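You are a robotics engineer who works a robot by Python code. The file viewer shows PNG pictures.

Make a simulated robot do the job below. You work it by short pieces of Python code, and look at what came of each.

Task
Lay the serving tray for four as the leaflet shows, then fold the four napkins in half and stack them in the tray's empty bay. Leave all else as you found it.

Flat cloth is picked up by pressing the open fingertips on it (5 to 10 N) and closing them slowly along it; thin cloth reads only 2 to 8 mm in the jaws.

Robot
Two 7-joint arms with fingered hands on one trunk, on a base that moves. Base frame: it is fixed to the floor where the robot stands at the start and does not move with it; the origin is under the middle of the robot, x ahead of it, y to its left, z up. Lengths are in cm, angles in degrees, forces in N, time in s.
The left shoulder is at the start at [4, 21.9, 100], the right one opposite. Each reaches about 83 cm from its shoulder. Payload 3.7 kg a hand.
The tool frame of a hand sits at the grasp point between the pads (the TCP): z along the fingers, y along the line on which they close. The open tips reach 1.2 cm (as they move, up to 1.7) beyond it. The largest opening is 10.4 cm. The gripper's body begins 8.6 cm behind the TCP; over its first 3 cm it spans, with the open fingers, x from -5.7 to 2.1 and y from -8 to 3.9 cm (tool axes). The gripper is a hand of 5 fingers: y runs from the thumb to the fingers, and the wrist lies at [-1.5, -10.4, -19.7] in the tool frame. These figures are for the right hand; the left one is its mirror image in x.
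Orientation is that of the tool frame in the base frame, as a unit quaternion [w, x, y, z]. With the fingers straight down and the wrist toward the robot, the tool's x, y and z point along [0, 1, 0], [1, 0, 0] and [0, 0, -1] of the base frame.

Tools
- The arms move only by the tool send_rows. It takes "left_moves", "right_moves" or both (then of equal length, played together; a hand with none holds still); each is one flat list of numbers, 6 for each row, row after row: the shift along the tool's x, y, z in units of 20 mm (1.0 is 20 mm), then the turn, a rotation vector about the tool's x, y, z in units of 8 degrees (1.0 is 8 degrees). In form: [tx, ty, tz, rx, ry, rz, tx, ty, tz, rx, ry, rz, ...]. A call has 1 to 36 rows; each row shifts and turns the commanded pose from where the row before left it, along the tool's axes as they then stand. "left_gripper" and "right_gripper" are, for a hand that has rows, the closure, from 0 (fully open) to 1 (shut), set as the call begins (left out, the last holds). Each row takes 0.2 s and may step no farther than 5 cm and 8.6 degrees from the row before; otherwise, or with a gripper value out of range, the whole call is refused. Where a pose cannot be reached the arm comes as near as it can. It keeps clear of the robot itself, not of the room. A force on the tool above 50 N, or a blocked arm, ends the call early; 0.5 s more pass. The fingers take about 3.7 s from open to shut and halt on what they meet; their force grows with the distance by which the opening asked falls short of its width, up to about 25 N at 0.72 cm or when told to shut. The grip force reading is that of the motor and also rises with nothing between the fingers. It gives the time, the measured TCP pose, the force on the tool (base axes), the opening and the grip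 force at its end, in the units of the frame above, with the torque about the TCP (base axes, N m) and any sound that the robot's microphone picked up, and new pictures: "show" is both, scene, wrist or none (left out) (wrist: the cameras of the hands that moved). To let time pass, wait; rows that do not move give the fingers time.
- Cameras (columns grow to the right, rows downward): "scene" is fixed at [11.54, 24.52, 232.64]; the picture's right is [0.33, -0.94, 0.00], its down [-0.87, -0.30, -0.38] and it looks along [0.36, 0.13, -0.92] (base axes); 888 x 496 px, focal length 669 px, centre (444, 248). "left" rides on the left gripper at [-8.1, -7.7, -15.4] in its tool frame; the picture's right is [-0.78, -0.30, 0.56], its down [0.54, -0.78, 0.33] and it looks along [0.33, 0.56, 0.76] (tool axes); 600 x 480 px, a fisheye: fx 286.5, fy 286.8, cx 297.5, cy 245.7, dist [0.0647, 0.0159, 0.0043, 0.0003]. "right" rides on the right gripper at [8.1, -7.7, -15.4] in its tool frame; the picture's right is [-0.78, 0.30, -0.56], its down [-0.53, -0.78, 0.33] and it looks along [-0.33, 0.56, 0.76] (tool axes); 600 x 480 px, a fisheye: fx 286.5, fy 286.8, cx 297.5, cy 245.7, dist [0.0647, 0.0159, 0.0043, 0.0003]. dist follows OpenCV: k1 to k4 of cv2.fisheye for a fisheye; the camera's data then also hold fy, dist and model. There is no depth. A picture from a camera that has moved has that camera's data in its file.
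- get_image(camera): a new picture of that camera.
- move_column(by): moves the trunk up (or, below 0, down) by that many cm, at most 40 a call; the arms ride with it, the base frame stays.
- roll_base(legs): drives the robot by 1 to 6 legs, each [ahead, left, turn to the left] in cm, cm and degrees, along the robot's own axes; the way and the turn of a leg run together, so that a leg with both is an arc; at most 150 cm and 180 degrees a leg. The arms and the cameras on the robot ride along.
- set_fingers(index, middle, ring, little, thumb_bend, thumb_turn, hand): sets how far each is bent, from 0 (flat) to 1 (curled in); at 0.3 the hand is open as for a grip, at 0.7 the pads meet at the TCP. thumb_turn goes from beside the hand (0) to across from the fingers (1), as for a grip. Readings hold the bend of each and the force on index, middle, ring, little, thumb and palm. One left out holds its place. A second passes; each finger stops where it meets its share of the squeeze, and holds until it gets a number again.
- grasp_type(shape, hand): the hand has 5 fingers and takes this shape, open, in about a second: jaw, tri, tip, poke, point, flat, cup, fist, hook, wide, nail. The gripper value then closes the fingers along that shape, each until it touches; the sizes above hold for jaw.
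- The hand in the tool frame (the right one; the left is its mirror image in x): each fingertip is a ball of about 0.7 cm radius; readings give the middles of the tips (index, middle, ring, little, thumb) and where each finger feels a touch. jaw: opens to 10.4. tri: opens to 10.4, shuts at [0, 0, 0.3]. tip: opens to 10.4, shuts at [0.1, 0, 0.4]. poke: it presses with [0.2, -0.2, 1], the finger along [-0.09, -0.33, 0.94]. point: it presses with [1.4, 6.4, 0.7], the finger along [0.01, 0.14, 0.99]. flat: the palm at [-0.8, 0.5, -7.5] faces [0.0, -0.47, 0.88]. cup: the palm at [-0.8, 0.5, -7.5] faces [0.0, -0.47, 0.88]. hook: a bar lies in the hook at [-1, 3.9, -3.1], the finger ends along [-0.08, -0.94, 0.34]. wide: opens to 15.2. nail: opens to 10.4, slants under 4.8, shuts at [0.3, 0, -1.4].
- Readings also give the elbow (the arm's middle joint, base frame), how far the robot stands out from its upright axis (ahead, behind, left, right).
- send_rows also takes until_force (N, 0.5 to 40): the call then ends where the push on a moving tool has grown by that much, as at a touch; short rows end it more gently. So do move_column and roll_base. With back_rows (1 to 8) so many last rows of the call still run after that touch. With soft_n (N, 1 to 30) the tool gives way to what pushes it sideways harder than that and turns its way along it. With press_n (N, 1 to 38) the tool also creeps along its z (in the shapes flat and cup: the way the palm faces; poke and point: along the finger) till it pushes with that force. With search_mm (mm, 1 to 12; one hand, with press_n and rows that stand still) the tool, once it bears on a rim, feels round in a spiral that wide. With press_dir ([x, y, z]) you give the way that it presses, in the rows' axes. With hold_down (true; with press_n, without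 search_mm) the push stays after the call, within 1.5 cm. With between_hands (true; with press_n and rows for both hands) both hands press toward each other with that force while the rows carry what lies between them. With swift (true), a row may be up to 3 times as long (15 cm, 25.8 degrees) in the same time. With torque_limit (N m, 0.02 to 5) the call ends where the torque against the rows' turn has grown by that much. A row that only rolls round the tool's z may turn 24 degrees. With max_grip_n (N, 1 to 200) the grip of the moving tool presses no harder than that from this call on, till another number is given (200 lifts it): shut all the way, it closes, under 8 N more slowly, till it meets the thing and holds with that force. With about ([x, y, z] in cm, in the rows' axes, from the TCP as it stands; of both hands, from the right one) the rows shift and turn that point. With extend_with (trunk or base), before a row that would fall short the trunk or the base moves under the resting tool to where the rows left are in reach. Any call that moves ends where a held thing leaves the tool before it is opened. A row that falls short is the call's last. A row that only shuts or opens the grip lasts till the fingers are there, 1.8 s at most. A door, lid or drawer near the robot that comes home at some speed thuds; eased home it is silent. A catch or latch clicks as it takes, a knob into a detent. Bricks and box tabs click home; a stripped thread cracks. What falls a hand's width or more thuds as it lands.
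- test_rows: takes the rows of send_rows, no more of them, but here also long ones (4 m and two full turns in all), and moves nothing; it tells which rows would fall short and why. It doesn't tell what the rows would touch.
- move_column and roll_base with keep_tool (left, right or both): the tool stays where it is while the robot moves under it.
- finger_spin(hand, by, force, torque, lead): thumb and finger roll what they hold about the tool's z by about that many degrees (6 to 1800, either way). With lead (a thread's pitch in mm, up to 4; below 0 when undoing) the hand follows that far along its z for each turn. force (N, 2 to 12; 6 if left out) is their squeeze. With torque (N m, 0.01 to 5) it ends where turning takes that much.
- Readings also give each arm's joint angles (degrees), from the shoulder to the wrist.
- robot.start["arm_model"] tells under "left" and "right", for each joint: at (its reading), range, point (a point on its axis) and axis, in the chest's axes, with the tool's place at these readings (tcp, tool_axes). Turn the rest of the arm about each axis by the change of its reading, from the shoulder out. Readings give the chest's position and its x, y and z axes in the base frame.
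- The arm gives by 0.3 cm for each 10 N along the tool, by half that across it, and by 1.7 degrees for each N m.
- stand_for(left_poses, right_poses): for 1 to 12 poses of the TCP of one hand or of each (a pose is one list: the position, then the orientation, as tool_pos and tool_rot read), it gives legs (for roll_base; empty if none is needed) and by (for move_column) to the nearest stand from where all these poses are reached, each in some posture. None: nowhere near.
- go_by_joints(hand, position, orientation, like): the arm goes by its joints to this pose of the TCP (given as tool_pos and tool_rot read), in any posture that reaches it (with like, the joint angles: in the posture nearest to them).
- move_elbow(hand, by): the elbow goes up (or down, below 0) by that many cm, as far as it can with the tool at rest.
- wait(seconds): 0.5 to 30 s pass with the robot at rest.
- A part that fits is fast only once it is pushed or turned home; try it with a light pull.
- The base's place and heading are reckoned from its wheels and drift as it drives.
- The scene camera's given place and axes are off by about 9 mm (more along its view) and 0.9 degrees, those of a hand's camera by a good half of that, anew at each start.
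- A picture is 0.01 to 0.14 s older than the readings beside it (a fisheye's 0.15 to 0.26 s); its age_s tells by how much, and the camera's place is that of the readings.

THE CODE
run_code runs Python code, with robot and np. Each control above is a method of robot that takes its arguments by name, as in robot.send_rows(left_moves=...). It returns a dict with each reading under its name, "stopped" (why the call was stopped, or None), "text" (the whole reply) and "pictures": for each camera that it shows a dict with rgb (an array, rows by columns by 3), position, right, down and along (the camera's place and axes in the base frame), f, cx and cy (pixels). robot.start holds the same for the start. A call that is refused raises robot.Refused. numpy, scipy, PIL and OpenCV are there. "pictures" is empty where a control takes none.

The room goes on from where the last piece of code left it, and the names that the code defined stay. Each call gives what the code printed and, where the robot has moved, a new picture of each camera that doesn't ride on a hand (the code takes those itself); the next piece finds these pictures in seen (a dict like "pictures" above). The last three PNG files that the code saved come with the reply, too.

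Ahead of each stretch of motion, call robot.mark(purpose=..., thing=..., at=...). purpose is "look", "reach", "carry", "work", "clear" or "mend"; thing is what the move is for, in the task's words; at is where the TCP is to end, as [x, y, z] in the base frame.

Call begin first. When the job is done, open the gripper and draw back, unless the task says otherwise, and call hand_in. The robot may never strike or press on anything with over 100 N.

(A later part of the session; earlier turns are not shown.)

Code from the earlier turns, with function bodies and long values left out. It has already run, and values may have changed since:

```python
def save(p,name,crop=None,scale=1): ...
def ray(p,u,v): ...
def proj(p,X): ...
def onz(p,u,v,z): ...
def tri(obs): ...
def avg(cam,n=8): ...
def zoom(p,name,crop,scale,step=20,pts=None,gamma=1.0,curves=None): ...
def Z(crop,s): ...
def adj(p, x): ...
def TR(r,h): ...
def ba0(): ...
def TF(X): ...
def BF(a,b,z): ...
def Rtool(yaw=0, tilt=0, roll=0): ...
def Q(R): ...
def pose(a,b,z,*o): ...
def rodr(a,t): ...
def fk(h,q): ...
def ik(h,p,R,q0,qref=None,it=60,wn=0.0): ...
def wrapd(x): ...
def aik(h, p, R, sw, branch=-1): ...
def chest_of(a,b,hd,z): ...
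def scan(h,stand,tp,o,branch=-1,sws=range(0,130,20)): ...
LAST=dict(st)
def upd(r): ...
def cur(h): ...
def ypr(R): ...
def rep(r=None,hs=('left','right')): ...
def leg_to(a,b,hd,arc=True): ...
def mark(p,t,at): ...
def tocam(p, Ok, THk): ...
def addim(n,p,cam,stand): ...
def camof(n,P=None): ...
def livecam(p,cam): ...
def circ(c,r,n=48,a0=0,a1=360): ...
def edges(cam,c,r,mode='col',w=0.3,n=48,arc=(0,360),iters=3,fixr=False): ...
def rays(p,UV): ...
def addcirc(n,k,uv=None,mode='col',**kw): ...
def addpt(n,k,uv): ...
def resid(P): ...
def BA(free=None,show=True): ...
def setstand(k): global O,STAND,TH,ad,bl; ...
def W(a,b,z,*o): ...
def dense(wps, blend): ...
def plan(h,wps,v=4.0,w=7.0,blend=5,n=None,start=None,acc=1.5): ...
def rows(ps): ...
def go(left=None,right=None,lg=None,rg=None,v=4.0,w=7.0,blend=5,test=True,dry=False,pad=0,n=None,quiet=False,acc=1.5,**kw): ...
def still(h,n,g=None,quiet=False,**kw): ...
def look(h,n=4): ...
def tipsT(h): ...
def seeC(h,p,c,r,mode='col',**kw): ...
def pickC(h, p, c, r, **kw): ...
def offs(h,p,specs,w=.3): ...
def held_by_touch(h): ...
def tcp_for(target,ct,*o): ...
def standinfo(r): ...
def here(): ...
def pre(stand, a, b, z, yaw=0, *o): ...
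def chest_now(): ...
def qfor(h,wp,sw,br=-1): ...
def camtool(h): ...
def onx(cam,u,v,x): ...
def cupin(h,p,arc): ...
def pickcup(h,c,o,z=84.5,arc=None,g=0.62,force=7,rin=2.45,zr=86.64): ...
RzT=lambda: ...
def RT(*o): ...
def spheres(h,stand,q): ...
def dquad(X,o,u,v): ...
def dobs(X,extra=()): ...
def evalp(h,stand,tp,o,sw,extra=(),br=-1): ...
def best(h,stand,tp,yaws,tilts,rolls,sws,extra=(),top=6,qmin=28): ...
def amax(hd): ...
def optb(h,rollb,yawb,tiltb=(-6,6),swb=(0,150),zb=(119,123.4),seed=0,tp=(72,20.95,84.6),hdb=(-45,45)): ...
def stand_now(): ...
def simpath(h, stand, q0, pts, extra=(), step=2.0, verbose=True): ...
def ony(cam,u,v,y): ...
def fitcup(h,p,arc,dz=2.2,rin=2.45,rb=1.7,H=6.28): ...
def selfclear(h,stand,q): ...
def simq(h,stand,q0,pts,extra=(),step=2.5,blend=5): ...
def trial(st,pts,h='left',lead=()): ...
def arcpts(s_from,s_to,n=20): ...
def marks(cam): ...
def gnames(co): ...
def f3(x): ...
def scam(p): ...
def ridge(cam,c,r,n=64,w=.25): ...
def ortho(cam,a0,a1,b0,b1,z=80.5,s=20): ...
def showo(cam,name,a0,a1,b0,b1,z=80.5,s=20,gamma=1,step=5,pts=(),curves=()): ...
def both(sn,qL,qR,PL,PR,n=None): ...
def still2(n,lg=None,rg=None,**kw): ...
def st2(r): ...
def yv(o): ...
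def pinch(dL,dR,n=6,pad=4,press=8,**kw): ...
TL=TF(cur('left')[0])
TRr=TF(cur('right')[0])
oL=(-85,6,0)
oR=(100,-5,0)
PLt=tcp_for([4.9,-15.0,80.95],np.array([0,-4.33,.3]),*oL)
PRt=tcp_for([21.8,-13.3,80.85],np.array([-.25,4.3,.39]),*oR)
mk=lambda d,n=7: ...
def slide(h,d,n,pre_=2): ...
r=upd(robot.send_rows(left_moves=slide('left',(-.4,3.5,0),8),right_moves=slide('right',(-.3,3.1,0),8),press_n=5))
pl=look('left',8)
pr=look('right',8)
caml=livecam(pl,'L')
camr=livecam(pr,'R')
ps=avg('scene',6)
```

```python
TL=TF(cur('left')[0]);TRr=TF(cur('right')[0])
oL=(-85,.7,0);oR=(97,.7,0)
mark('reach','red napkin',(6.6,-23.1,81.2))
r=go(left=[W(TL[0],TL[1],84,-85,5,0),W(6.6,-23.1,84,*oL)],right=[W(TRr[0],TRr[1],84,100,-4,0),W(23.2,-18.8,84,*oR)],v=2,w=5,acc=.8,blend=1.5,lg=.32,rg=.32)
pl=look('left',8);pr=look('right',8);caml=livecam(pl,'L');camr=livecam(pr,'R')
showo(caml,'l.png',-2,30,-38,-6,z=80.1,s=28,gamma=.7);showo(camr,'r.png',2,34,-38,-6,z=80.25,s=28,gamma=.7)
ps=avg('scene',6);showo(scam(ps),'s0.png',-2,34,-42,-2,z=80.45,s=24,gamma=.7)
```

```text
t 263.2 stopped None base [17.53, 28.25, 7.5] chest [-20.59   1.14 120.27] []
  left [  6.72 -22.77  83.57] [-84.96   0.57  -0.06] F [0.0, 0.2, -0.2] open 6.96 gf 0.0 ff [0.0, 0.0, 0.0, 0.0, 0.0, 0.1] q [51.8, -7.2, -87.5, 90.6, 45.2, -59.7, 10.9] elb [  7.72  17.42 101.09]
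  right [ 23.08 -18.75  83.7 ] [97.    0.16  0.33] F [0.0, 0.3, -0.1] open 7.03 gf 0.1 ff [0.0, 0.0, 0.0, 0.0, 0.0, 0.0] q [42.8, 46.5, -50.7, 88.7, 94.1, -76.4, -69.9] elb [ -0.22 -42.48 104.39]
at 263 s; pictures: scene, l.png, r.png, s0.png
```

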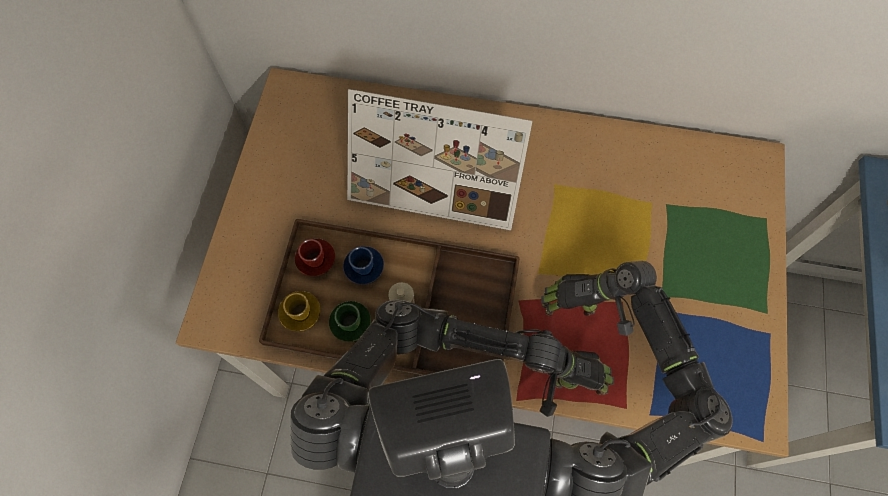

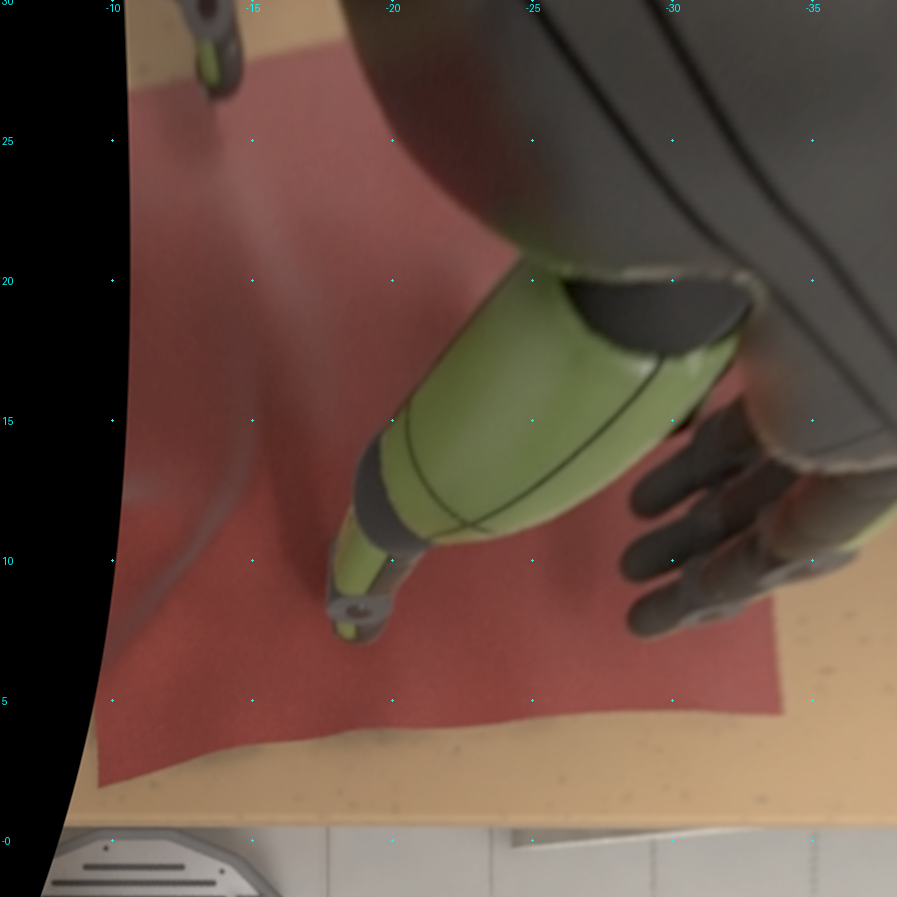

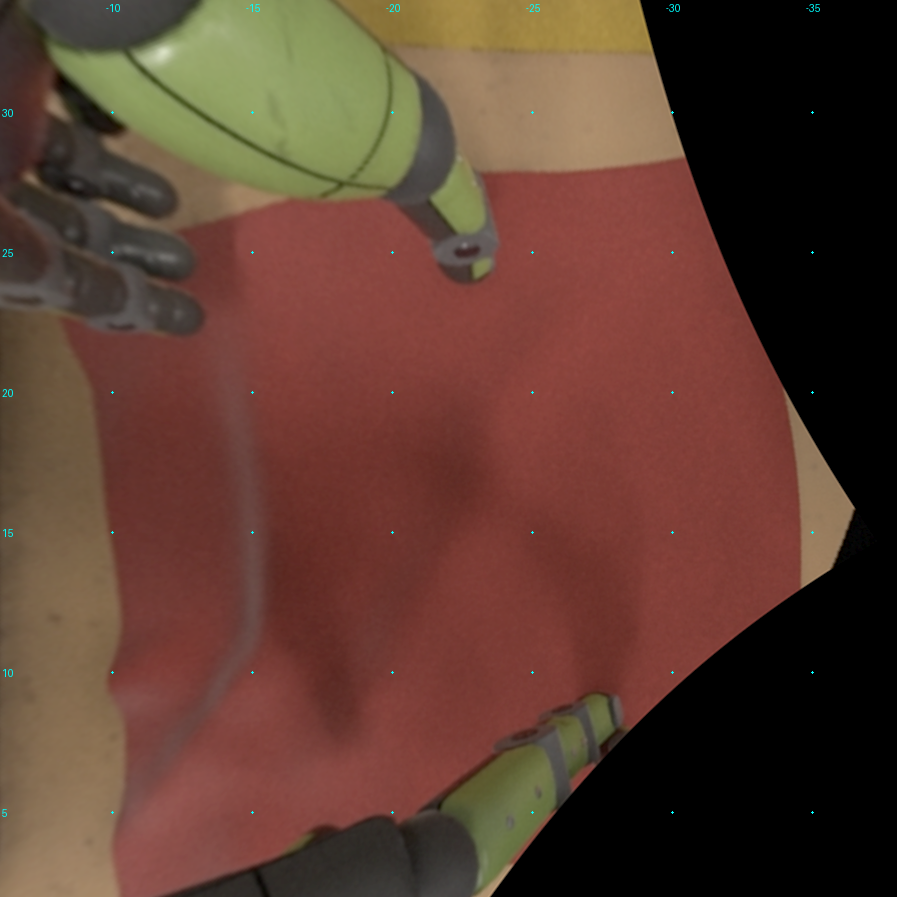

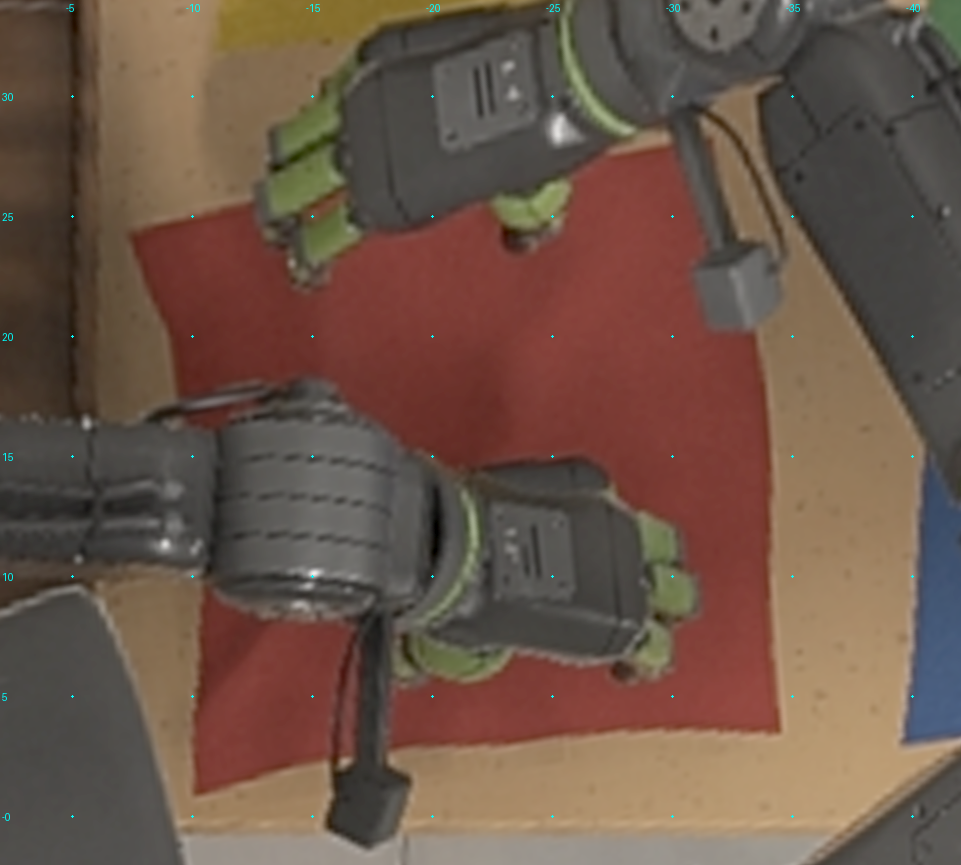

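```python
oL=(-84,.7,0);oR=(98,.7,0)
mark('work','red napkin',(6.75,-22.85,81.2))
r=go(left=[W(6.75,-22.85,81.35,*oL)],right=[W(23.0,-18.65,81.35,*oR)],v=1.2,acc=.7,quiet=True)
r=still2(2,press_n=8);st2(r)
r=still2(4,lg=1.0,rg=1.0,press_n=8);st2(r)
pl=look('left',6);pr=look('right',6);caml=livecam(pl,'L');camr=livecam(pr,'R')
showo(caml,'l.png',-2,24,-38,-6,z=80.1,s=28,gamma=.7);showo(camr,'r.png',8,34,-38,-6,z=80.25,s=28,gamma=.7)
ps=avg('scene',6);showo(scam(ps),'s0.png',-2,34,-42,-2,z=80.45,s=24,gamma=.7)
```

```text
t 265.2 stopped None base [17.53, 28.25, 7.5] chest [-20.76   1.24 120.3 ] []
  left [  6.65 -23.01  81.18] [-83.92   0.68  -0.08] F [0.3, 0.0, 9.5] open 7.17 gf 0.1 ff [0.0, 0.1, 0.0, 0.0, 0.0, 0.0] q [49.5, -7.6, -88.8, 87.1, 43.2, -56.7, 10.4] elb [  6.89  17.22 100.1 ]
  right [ 23.03 -18.55  81.15] [98.04  0.42 -0.29] F [-1.1, 0.6, 8.3] open 7.03 gf 0.1 ff [0.0, 0.1, 0.0, 0.0, 0.1, 0.0] q [40.9, 44.8, -51.1, 85.3, 93.4, -74.7, -74.3] elb [ -0.32 -41.73 103.29]
left None [0.44, 0.16, -0.05] [[-0.62, 4.1, 0.45], [1.19, 4.17, 0.44], [2.8, 4.24, 0.0], [4.2, 4.16, -1.19], [0.19, -4.55, 0.3]] [0.18, 0.1, 5.74]
right None [-0.29, -0.06, 0.01] [[0.58, 4.18, 0.39], [-1.11, 4.19, 0.27], [-2.83, 4.34, -0.08], [-4.21, 4.44, -1.26], [0.05, -4.35, 0.24]] [-0.48, 0.32, 4.6]
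t 268.7 stopped None base [17.54, 28.24, 7.5] chest [-20.73   1.22 120.3 ] []
  left [  6.73 -23.2   81.14] [-84.15   1.08   0.34] F [3.7, -2.0, 9.3] open 0.42 gf 24.8 ff [0.0, 0.0, 0.0, 0.1, 0.1, 0.0] q [49.3, -7.6, -88.9, 87.1, 42.5, -56.2, 10.3] elb [  6.76  17.23 100.02]
  right [ 22.9  -18.5   81.08] [98.15  1.04 -0.03] F [-7.8, -3.0, 14.0] open 0.66 gf 25.4 ff [1.8, 0.1, 0.0, 0.0, 0.0, 0.0] q [40.6, 44.8, -50.9, 85.1, 93.9, -74.8, -74.6] elb [ -0.42 -41.73 103.29]
left None [0.0, 0.02, -0.04] [[-0.32, 0.22, 0.33], [0.76, -0.18, 0.29], [2.65, -0.16, 0.06], [4.26, 4.03, -1.19], [-0.16, -1.1, -0.01]] [0.49, 0.38, 6.92]
right [[0.6, 0.52, 1.12], None, None, None, None] [0.03, 0.21, 0.06] [[0.86, 0.32, 0.33], [-1.01, 0.45, 0.29], [-2.76, 0.05, 0.13], [-4.29, 4.13, -1.18], [-0.03, -0.7, -0.13]] [0.31, 1.43, 6.43]
at 269 s; pictures: scene, l.png, r.png, s0.png
```

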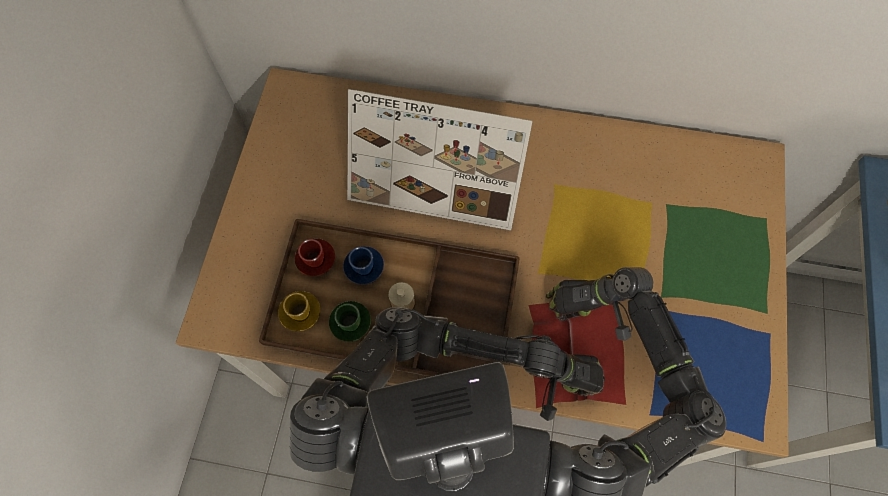

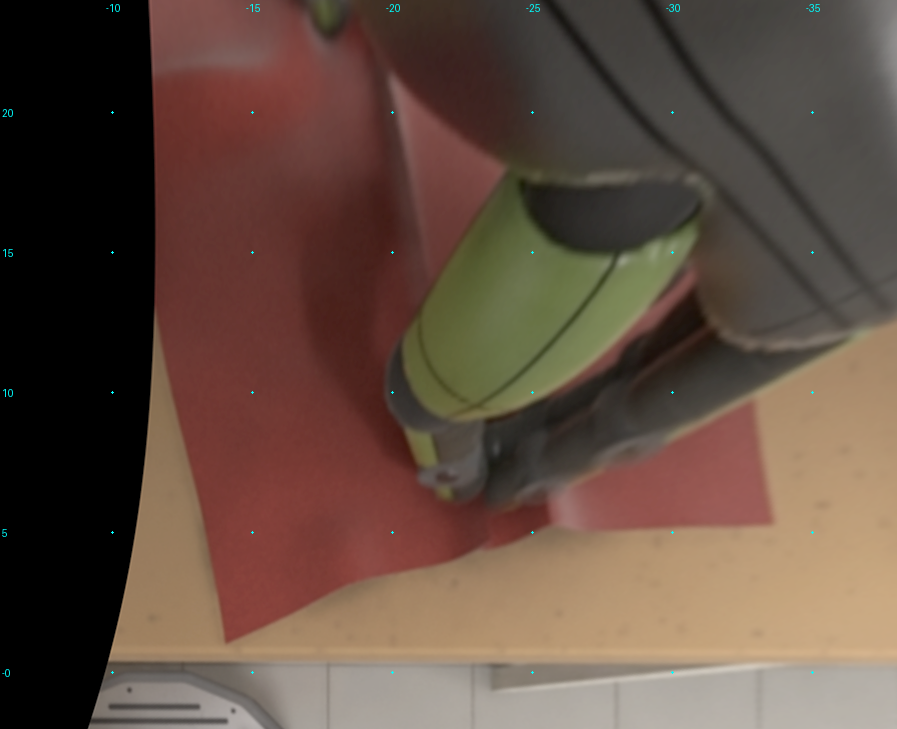

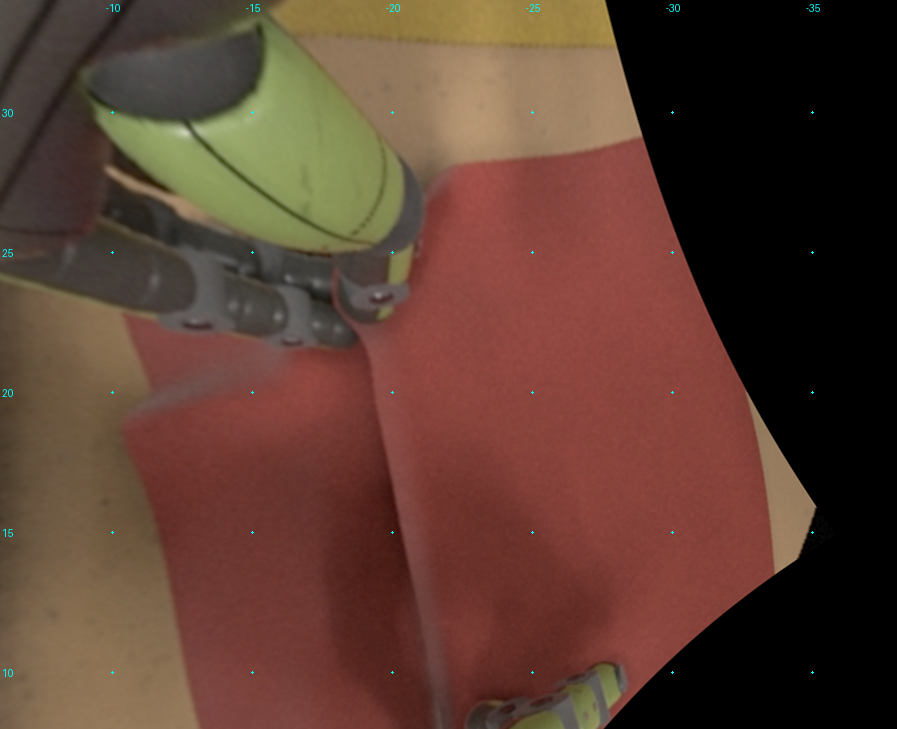

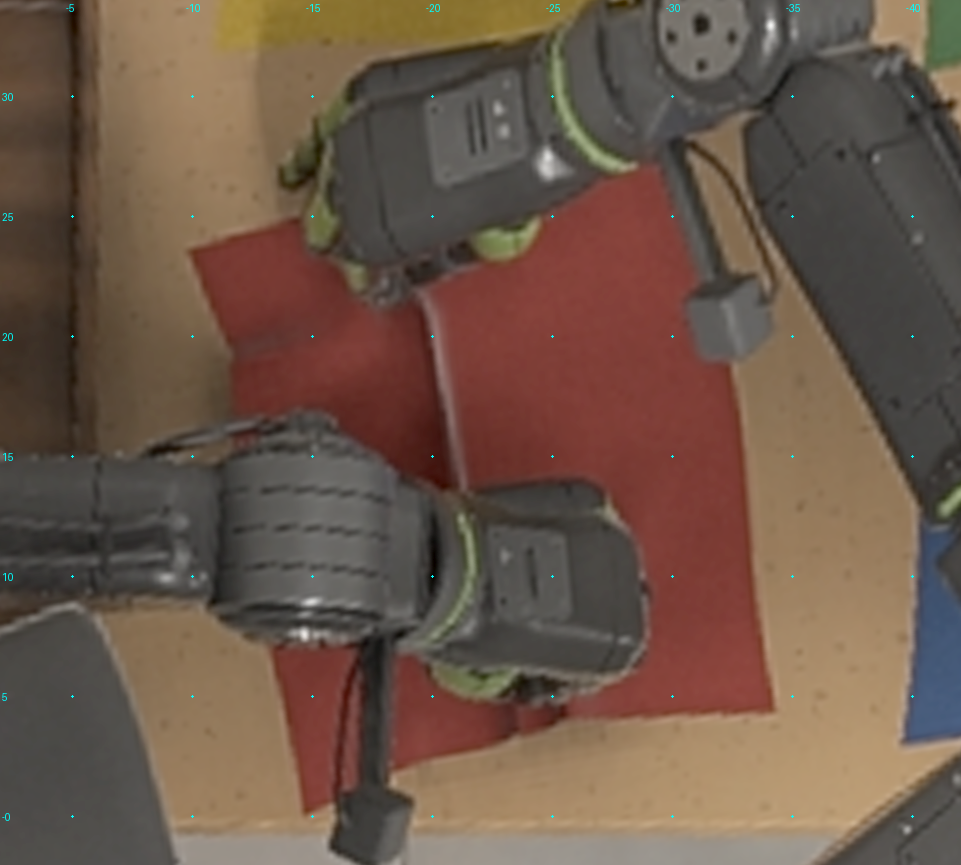

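```python
TRr=TF(cur('right')[0]);oR=(100,-5,0)
mark('mend','red napkin',TRr+[0,.3,0])
r=go(right=[W(TRr[0],TRr[1],81.2,*oR)],n=1,quiet=True)
r=upd(robot.send_rows(right_moves=slide('right',(-.25,1.3,0),5,pre_=0)+[0.]*12,right_gripper=.6,press_n=5));rep(r,['right']);print(r['right_fingertips'],r['right_torque'])
pr=look('right',6);camr=livecam(pr,'R')
showo(camr,'r.png',8,34,-38,-6,z=80.25,s=28,gamma=.7,pts=tipsT('right'))
ps=avg('scene',6);showo(scam(ps),'s0.png',-2,34,-42,-2,z=80.45,s=24,gamma=.7)
```

```text
t 271.8 stopped None base [17.53, 28.25, 7.5] chest [-20.74   1.13 120.32] []
  right [ 22.89 -17.45  81.51] [100.    -4.82  -0.42] F [-0.1, -4.9, 9.7] open 4.41 gf 0.0 ff [0.5, 0.0, 0.0, 0.1, 0.0, 0.1] q [43.4, 43.2, -53.9, 88.7, 87.4, -76.3, -68.9] elb [  0.76 -40.98 103.49]
[[0.54, 3.15, 0.45], [-1.11, 3.0, 0.29], [-2.75, 2.79, 0.12], [-4.33, 3.1, -1.27], [-0.04, -2.95, 0.3]] [0.18, 0.06, 0.09]
at 272 s; pictures: scene, r.png, s0.png
```

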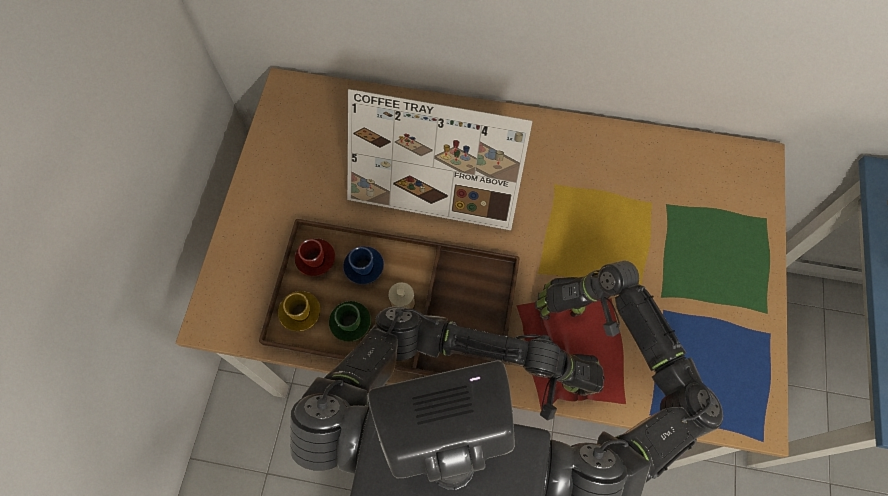

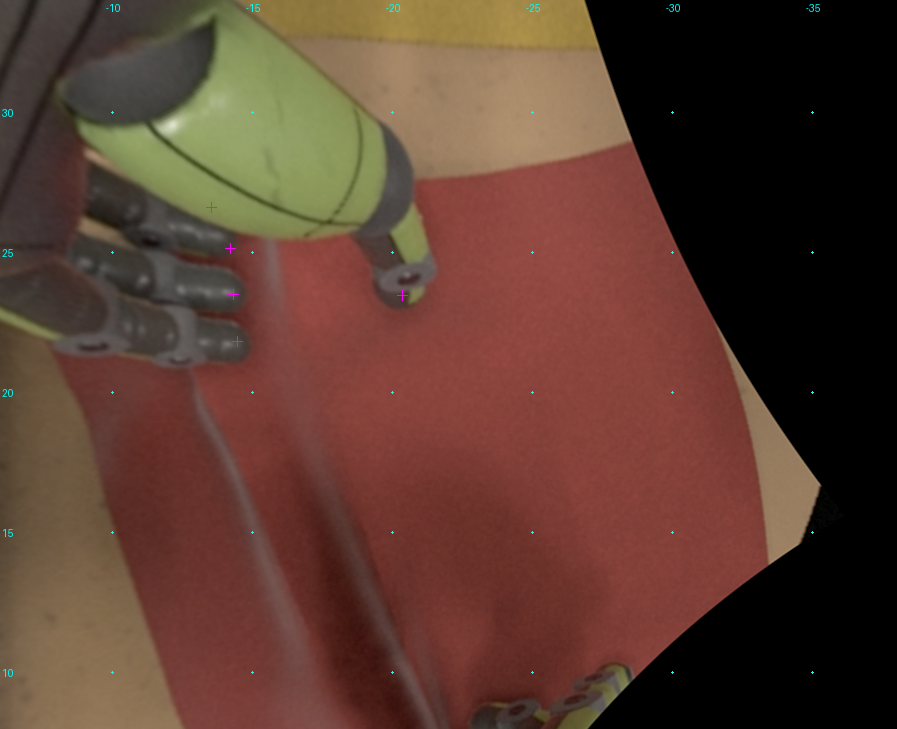

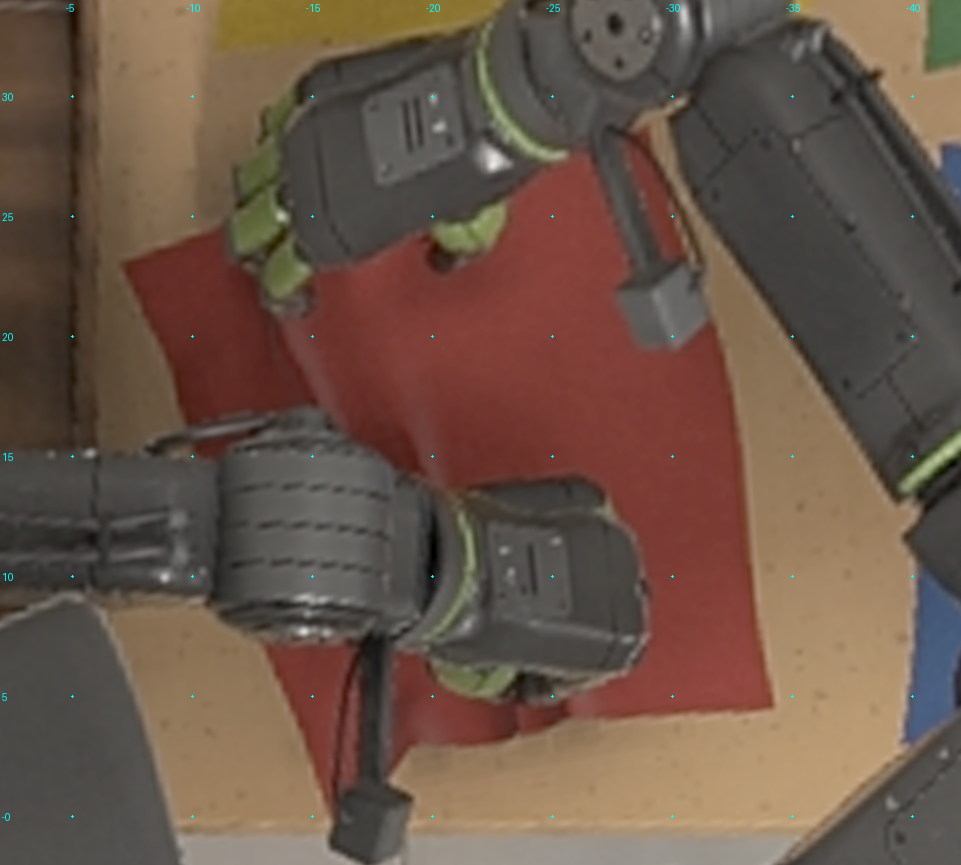

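```python
TRr=TF(cur('right')[0]);oR=(101,.4,0)
mark('work','red napkin',(22.95,-17.8,81.2))
r=go(right=[W(TRr[0]+.05,TRr[1]-.35,81.3,*oR)],n=2,pad=2,rg=.51,press_n=8);print(r['right_fingertips'],r['right_torque'],tipsT('right'))
r=still('right',3,g=1.0,press_n=8);print(r['right_fingertips'],r['right_torque']);rep(r,['left'])
pr=look('right',6);camr=livecam(pr,'R')
showo(camr,'r.png',8,34,-38,-6,z=80.25,s=28,gamma=.7,pts=tipsT('right'))
ps=avg('scene',6);showo(scam(ps),'s0.png',-2,34,-42,-2,z=80.45,s=24,gamma=.7)
zoom(pr,'r2.png',(220,200,400,380),5,gamma=.7)
```

```text
t 273.1 stopped None base [17.53, 28.25, 7.5] chest [-20.72   1.2  120.29] []
  right [ 22.87 -17.45  81.13] [101.05   0.24   0.08] F [-1.7, 1.6, 4.1] open 4.3 gf 7.9 ff [0.0, 0.0, 0.0, 0.0, 0.1, 0.0] q [41.9, 43.0, -51.9, 84.9, 92.8, -76.5, -75.0] elb [  0.38 -40.92 103.1 ]
[[0.6, 3.02, 0.3], [-1.05, 3.21, 0.24], [-2.78, 3.1, 0.09], [-4.37, 3.33, -1.24], [0.08, -1.82, 0.15]] [0.06, 0.05, 0.07] [[ 21.7  -14.6   80.84]
 [ 23.28 -14.1   80.9 ]
 [ 25.   -13.87  81.05]
 [ 26.52 -13.35  82.38]
 [ 23.14 -19.25  80.97]]
t 276.0 stopped None base [17.53, 28.25, 7.5] chest [-20.79   1.27 120.29] []
  right [ 22.87 -17.4   81.1 ] [100.94   0.36   0.06] F [-2.4, 2.1, 9.3] open 0.7 gf 25.0 ff [0.0, 0.5, 0.0, 0.1, 0.0, 0.0] q [41.8, 42.9, -51.8, 84.7, 92.8, -76.4, -75.2] elb [  0.38 -40.93 102.99]
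[[0.48, 1.37, 0.15], [-1.24, 0.44, 0.31], [-2.75, 0.52, -0.01], [-4.3, 0.72, -1.19], [0.16, -0.04, -0.06]] [0.03, -0.03, 0.06]
t 276.0 stopped None base [17.53, 28.25, 7.5] chest [-20.79   1.27 120.29] []
  left [  6.68 -23.15  81.18] [-84.04   1.19   0.32] F [1.7, -2.5, 10.9] open 0.0 gf 25.4 ff [0.0, 1.7, 0.0, 0.0, 0.1, 0.1] q [49.3, -7.5, -88.9, 87.3, 42.5, -56.2, 10.4] elb [  6.77  17.24 100.  ]
at 276 s; pictures: scene, r.png, s0.png, r2.png
```

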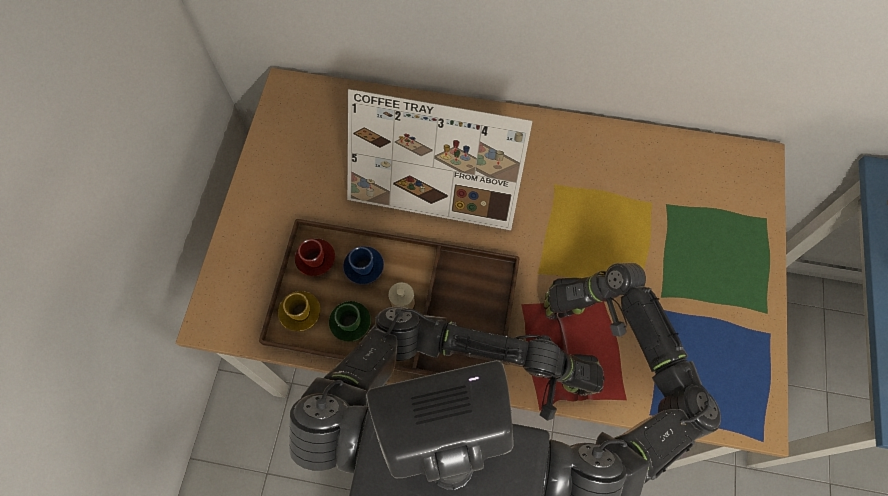

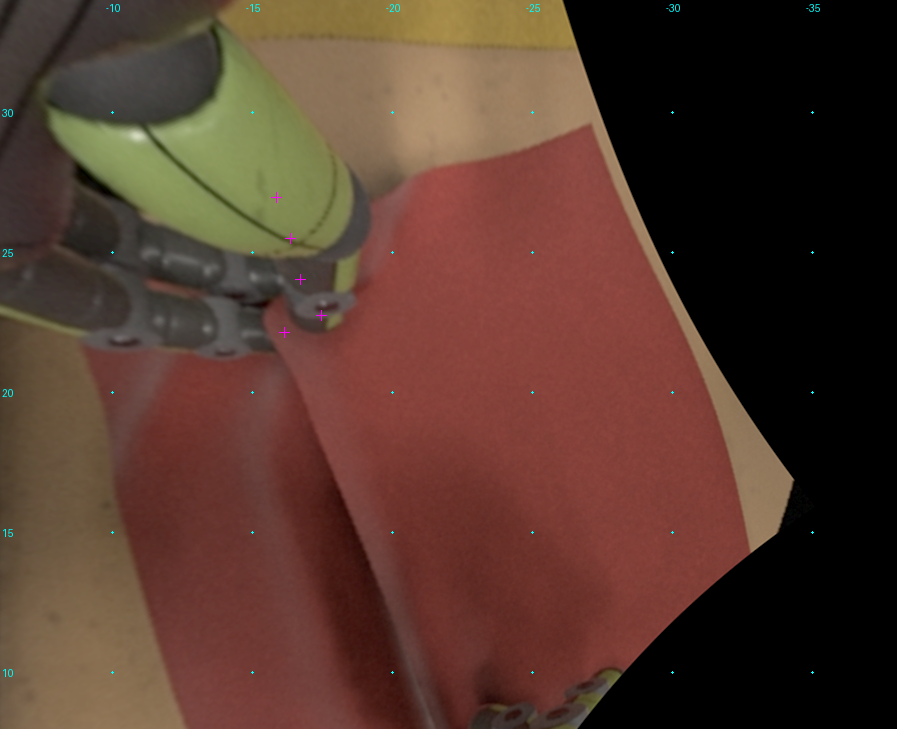

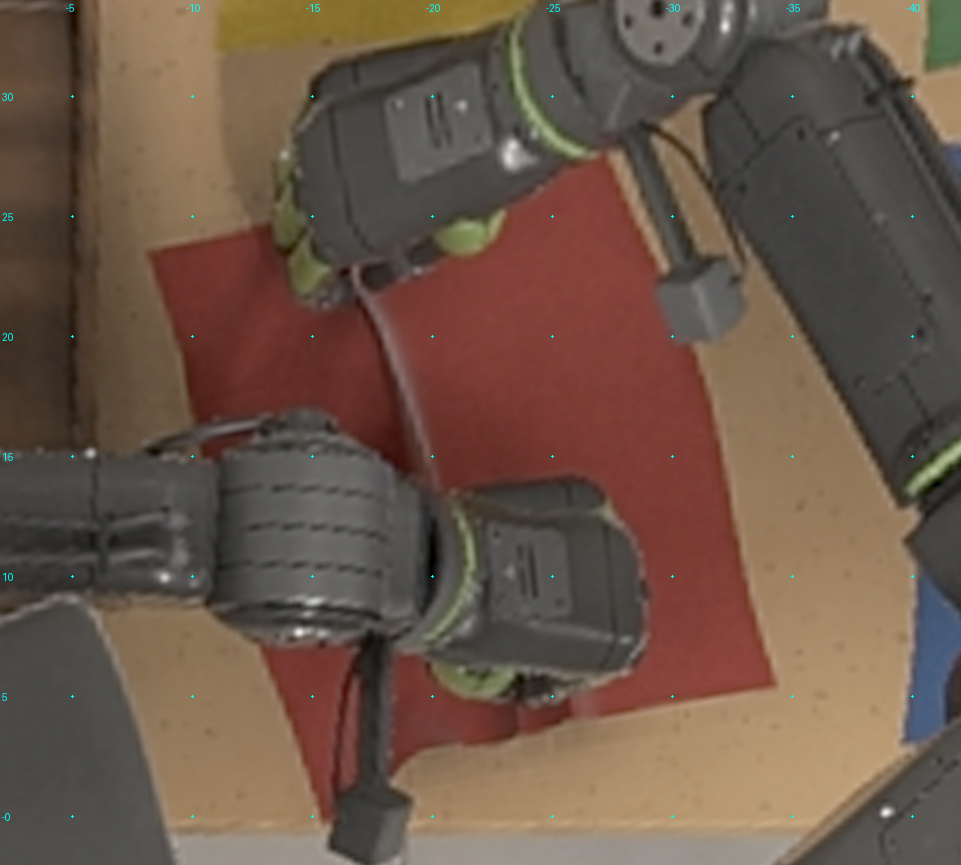

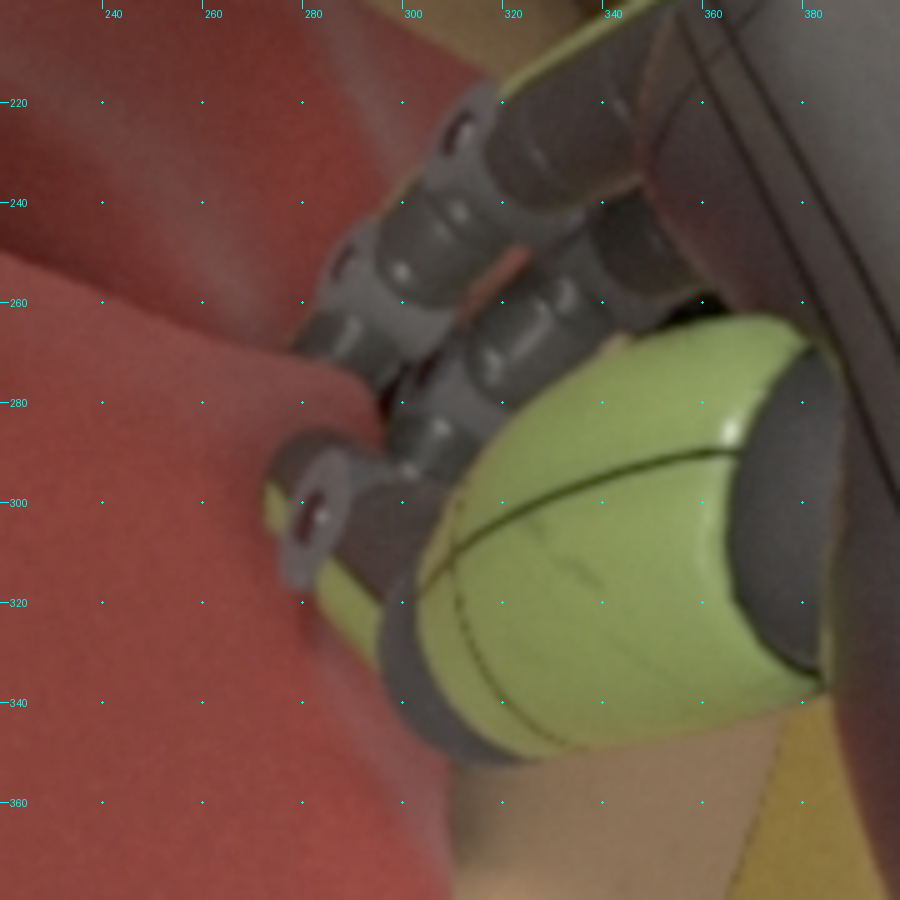

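```python
pl=look('left',8);caml=livecam(pl,'L')
showo(caml,'l.png',-4,22,-38,-6,z=80.1,s=28,gamma=.7,pts=tipsT('left'));zoom(pl,'l2.png',(230,200,420,400),5,gamma=.6);print(LAST['left_fingertips'])
```

```text
[[-0.73, 0.16, 0.42], [0.8, -0.12, 0.47], [2.65, -0.16, 0.06], [4.26, 4.03, -1.19], [-0.28, -1.09, 0.1]]
at 276 s; pictures: l.png, l2.png
```

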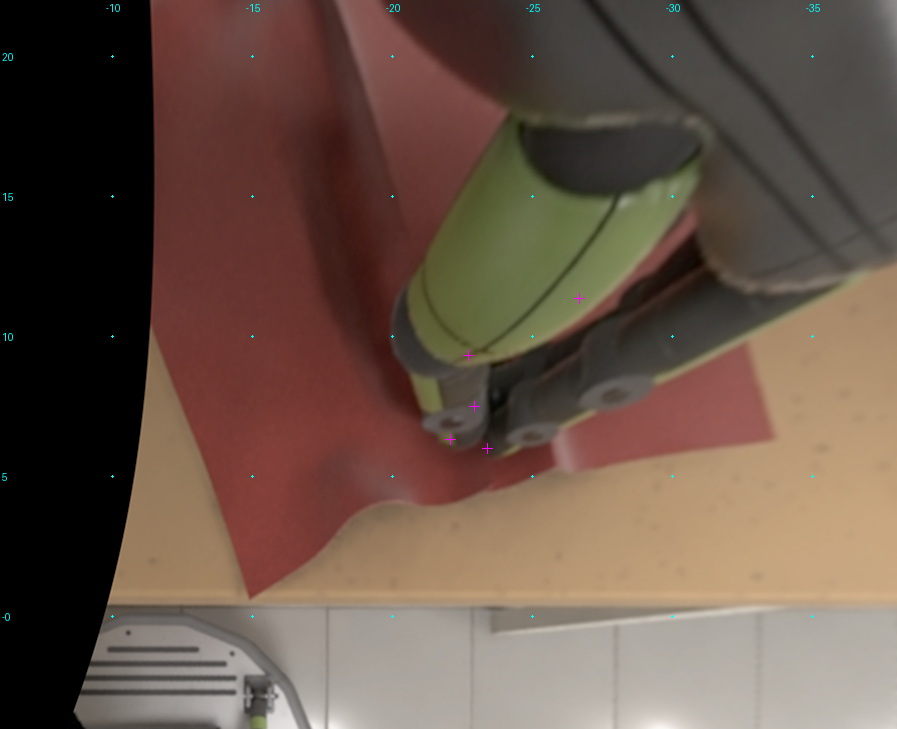

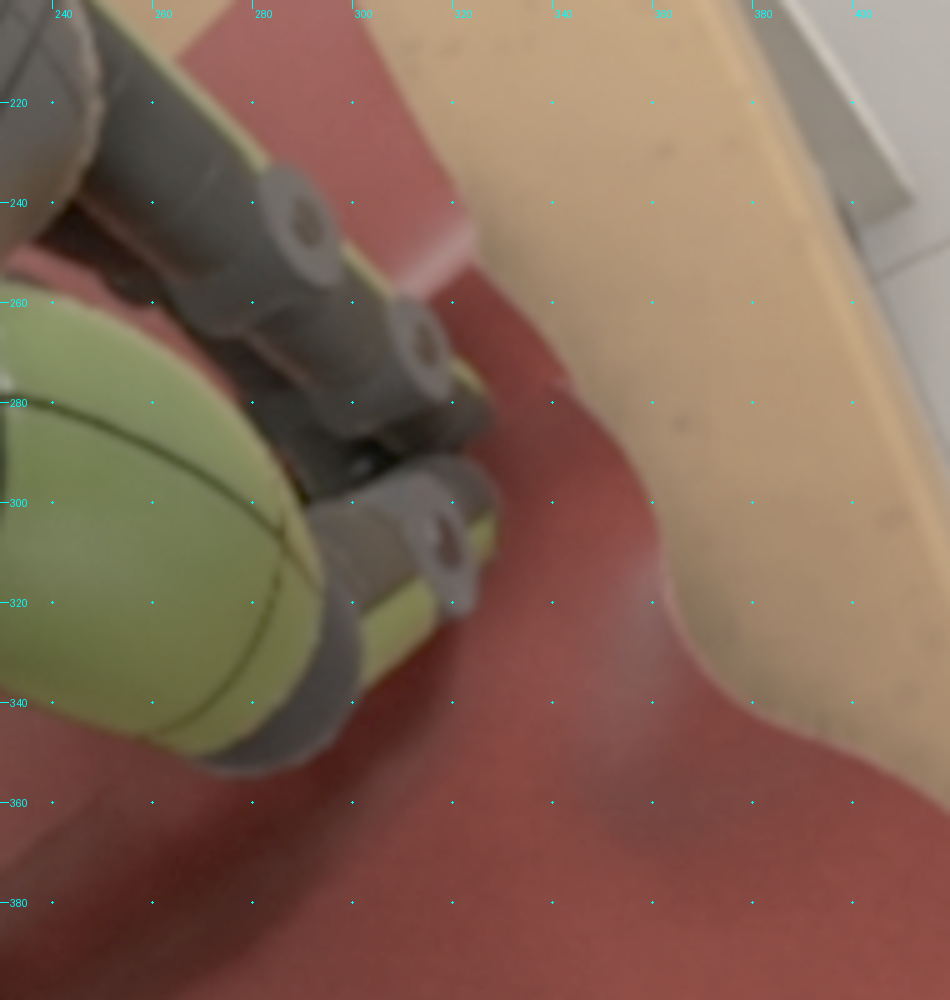

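```python
TL=TF(cur('left')[0]);TRr=TF(cur('right')[0])
oL=(-82,-7,0);oR=(100,11,0)
PLt=tcp_for([8.95,-30.9,80.85],np.array([.3,4.3,.4]),*oL);PRt=tcp_for([26.4,-26.3,80.95],np.array([0,-4.35,.3]),*oR);print(PLt,PRt)
dL=np.array([-.2,-4.0,0]);dR=np.array([-.8,-8.8,0])
PL=[(TL[0],TL[1],83.3,-84,0,0),(*(PLt+[0,0,1.8]),*oL),(*(PLt+[0,0,.1]),*oL)];PR=[(TRr[0],TRr[1],83.8,101,3,0),(*(PRt+[0,0,1.8]),*oR),(*(PRt+[0,0,.1]),*oR)]
go(left=[W(*p) for p in PL+[(*(PLt+dL),*oL)]],right=[W(*p) for p in PR+[(*(PRt+dR),*oR)]],v=1.5,w=4,acc=.7,blend=1,dry=True)
mark('mend','red napkin',PLt+dL)
r=go(left=[W(TL[0],TL[1],81.5,-84,0,0)],right=[W(TRr[0],TRr[1],81.5,101,0,0)],n=1,pad=3,lg=.32,rg=.32,quiet=True)
r=go(left=[W(*p) for p in PL],right=[W(*p) for p in PR],v=1.5,w=4,acc=.7,blend=1)
r=upd(robot.send_rows(left_moves=slide('left',dL,12),right_moves=slide('right',dR,12),press_n=5));rep(r);st2(r)
pl=look('left',8);pr=look('right',8);caml=livecam(pl,'L');camr=livecam(pr,'R')
showo(caml,'l.png',-2,30,-42,-6,z=80.15,s=24,gamma=.7);showo(camr,'r.png',2,34,-42,-6,z=80.3,s=24,gamma=.7)
ps=avg('scene',6);showo(scam(ps),'s0.png',-2,34,-44,-2,z=80.45,s=24,gamma=.7)
```

```text
[  8.07 -26.76  81.77] [ 25.67 -22.15  82.07]
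14 ["left hand would fall short: row 8, 9, 10, 11, 12, 13 (row 8: the arm would meet the robot's body; short by 0.7 cm and 1.0 degrees; no clear posture reaches the last pose from here; it does with the base -7.1 cm ahead and -7.1 to the left; it does with the tool turned by [-14.0, -4.0, 0.0] degrees about the base axes; with extend_with the robot looks for a place from which the rows are in reach)", 'left fingertips at the last pose, as now bent (base frame): [[49.7, -0.2, 80.7], [51.1, 0.5, 80.7], [52.9, 0.9, 81.0], [55.5, -2.7, 81.7], [49.8, 1.0, 81.1]]']
t 278.6 stopped stopped in row 1 (right hand): the held thing left the tool; the commanded pose is now the measured one base [17.53, 28.24, 7.5] chest [-20.61   1.12 120.29] []
  left [  6.74 -23.2   81.18] [-84.03   0.06  -0.47] F [-0.1, -0.6, 1.0] open 3.92 gf 2.4 ff [0.0, 0.0, 0.0, 0.0, 0.0, 0.0] q [53.6, -8.0, -92.6, 86.7, 46.0, -54.1, 13.8] elb [  8.13  16.95 101.8 ]
  right [ 22.9  -17.65  81.25] [100.83   0.11  -0.02] F [0.5, -0.9, 2.0] open 7.03 gf 0.0 ff [0.0, 0.1, 0.0, 0.1, 0.0, 0.0] q [41.7, 43.3, -51.7, 85.5, 92.6, -76.5, -74.6] elb [  0.25 -41.12 103.1 ]
t 281.9 stopped None base [17.53, 28.25, 7.5] chest [-20.67   1.29 120.28] []
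  left [  6.54 -26.97  81.17] [-84.04  -0.15  -0.33] F [-0.4, 3.9, 5.5] open 3.85 gf 0.7 ff [0.0, 0.0, 0.1, 0.0, 0.1, 0.1] q [53.2, -15.6, -92.4, 77.2, 47.1, -53.5, 11.7] elb [  7.14  12.95 102.31]
  right [ 22.19 -26.11  81.17] [100.94   0.45  -0.07] F [-0.5, 2.7, 5.9] open 6.96 gf 0.0 ff [0.0, 0.0, 0.1, 0.0, 0.0, 0.0] q [38.9, 51.0, -47.2, 80.8, 98.5, -80.2, -86.5] elb [ -2.46 -44.19 104.81]
left None [0.18, 0.07, -0.04] [[-0.59, 2.35, 0.38], [1.08, 2.66, 0.34], [2.65, 1.97, 0.01], [4.34, 2.27, -1.21], [0.18, -2.97, 0.33]] None
right None [-0.15, -0.04, 0.04] [[0.59, 4.16, 0.41], [-1.16, 4.28, 0.36], [-2.8, 4.27, -0.03], [-4.23, 4.17, -1.21], [-0.01, -4.27, 0.35]] None
at 282 s; pictures: scene, l.png, r.png, s0.png
```

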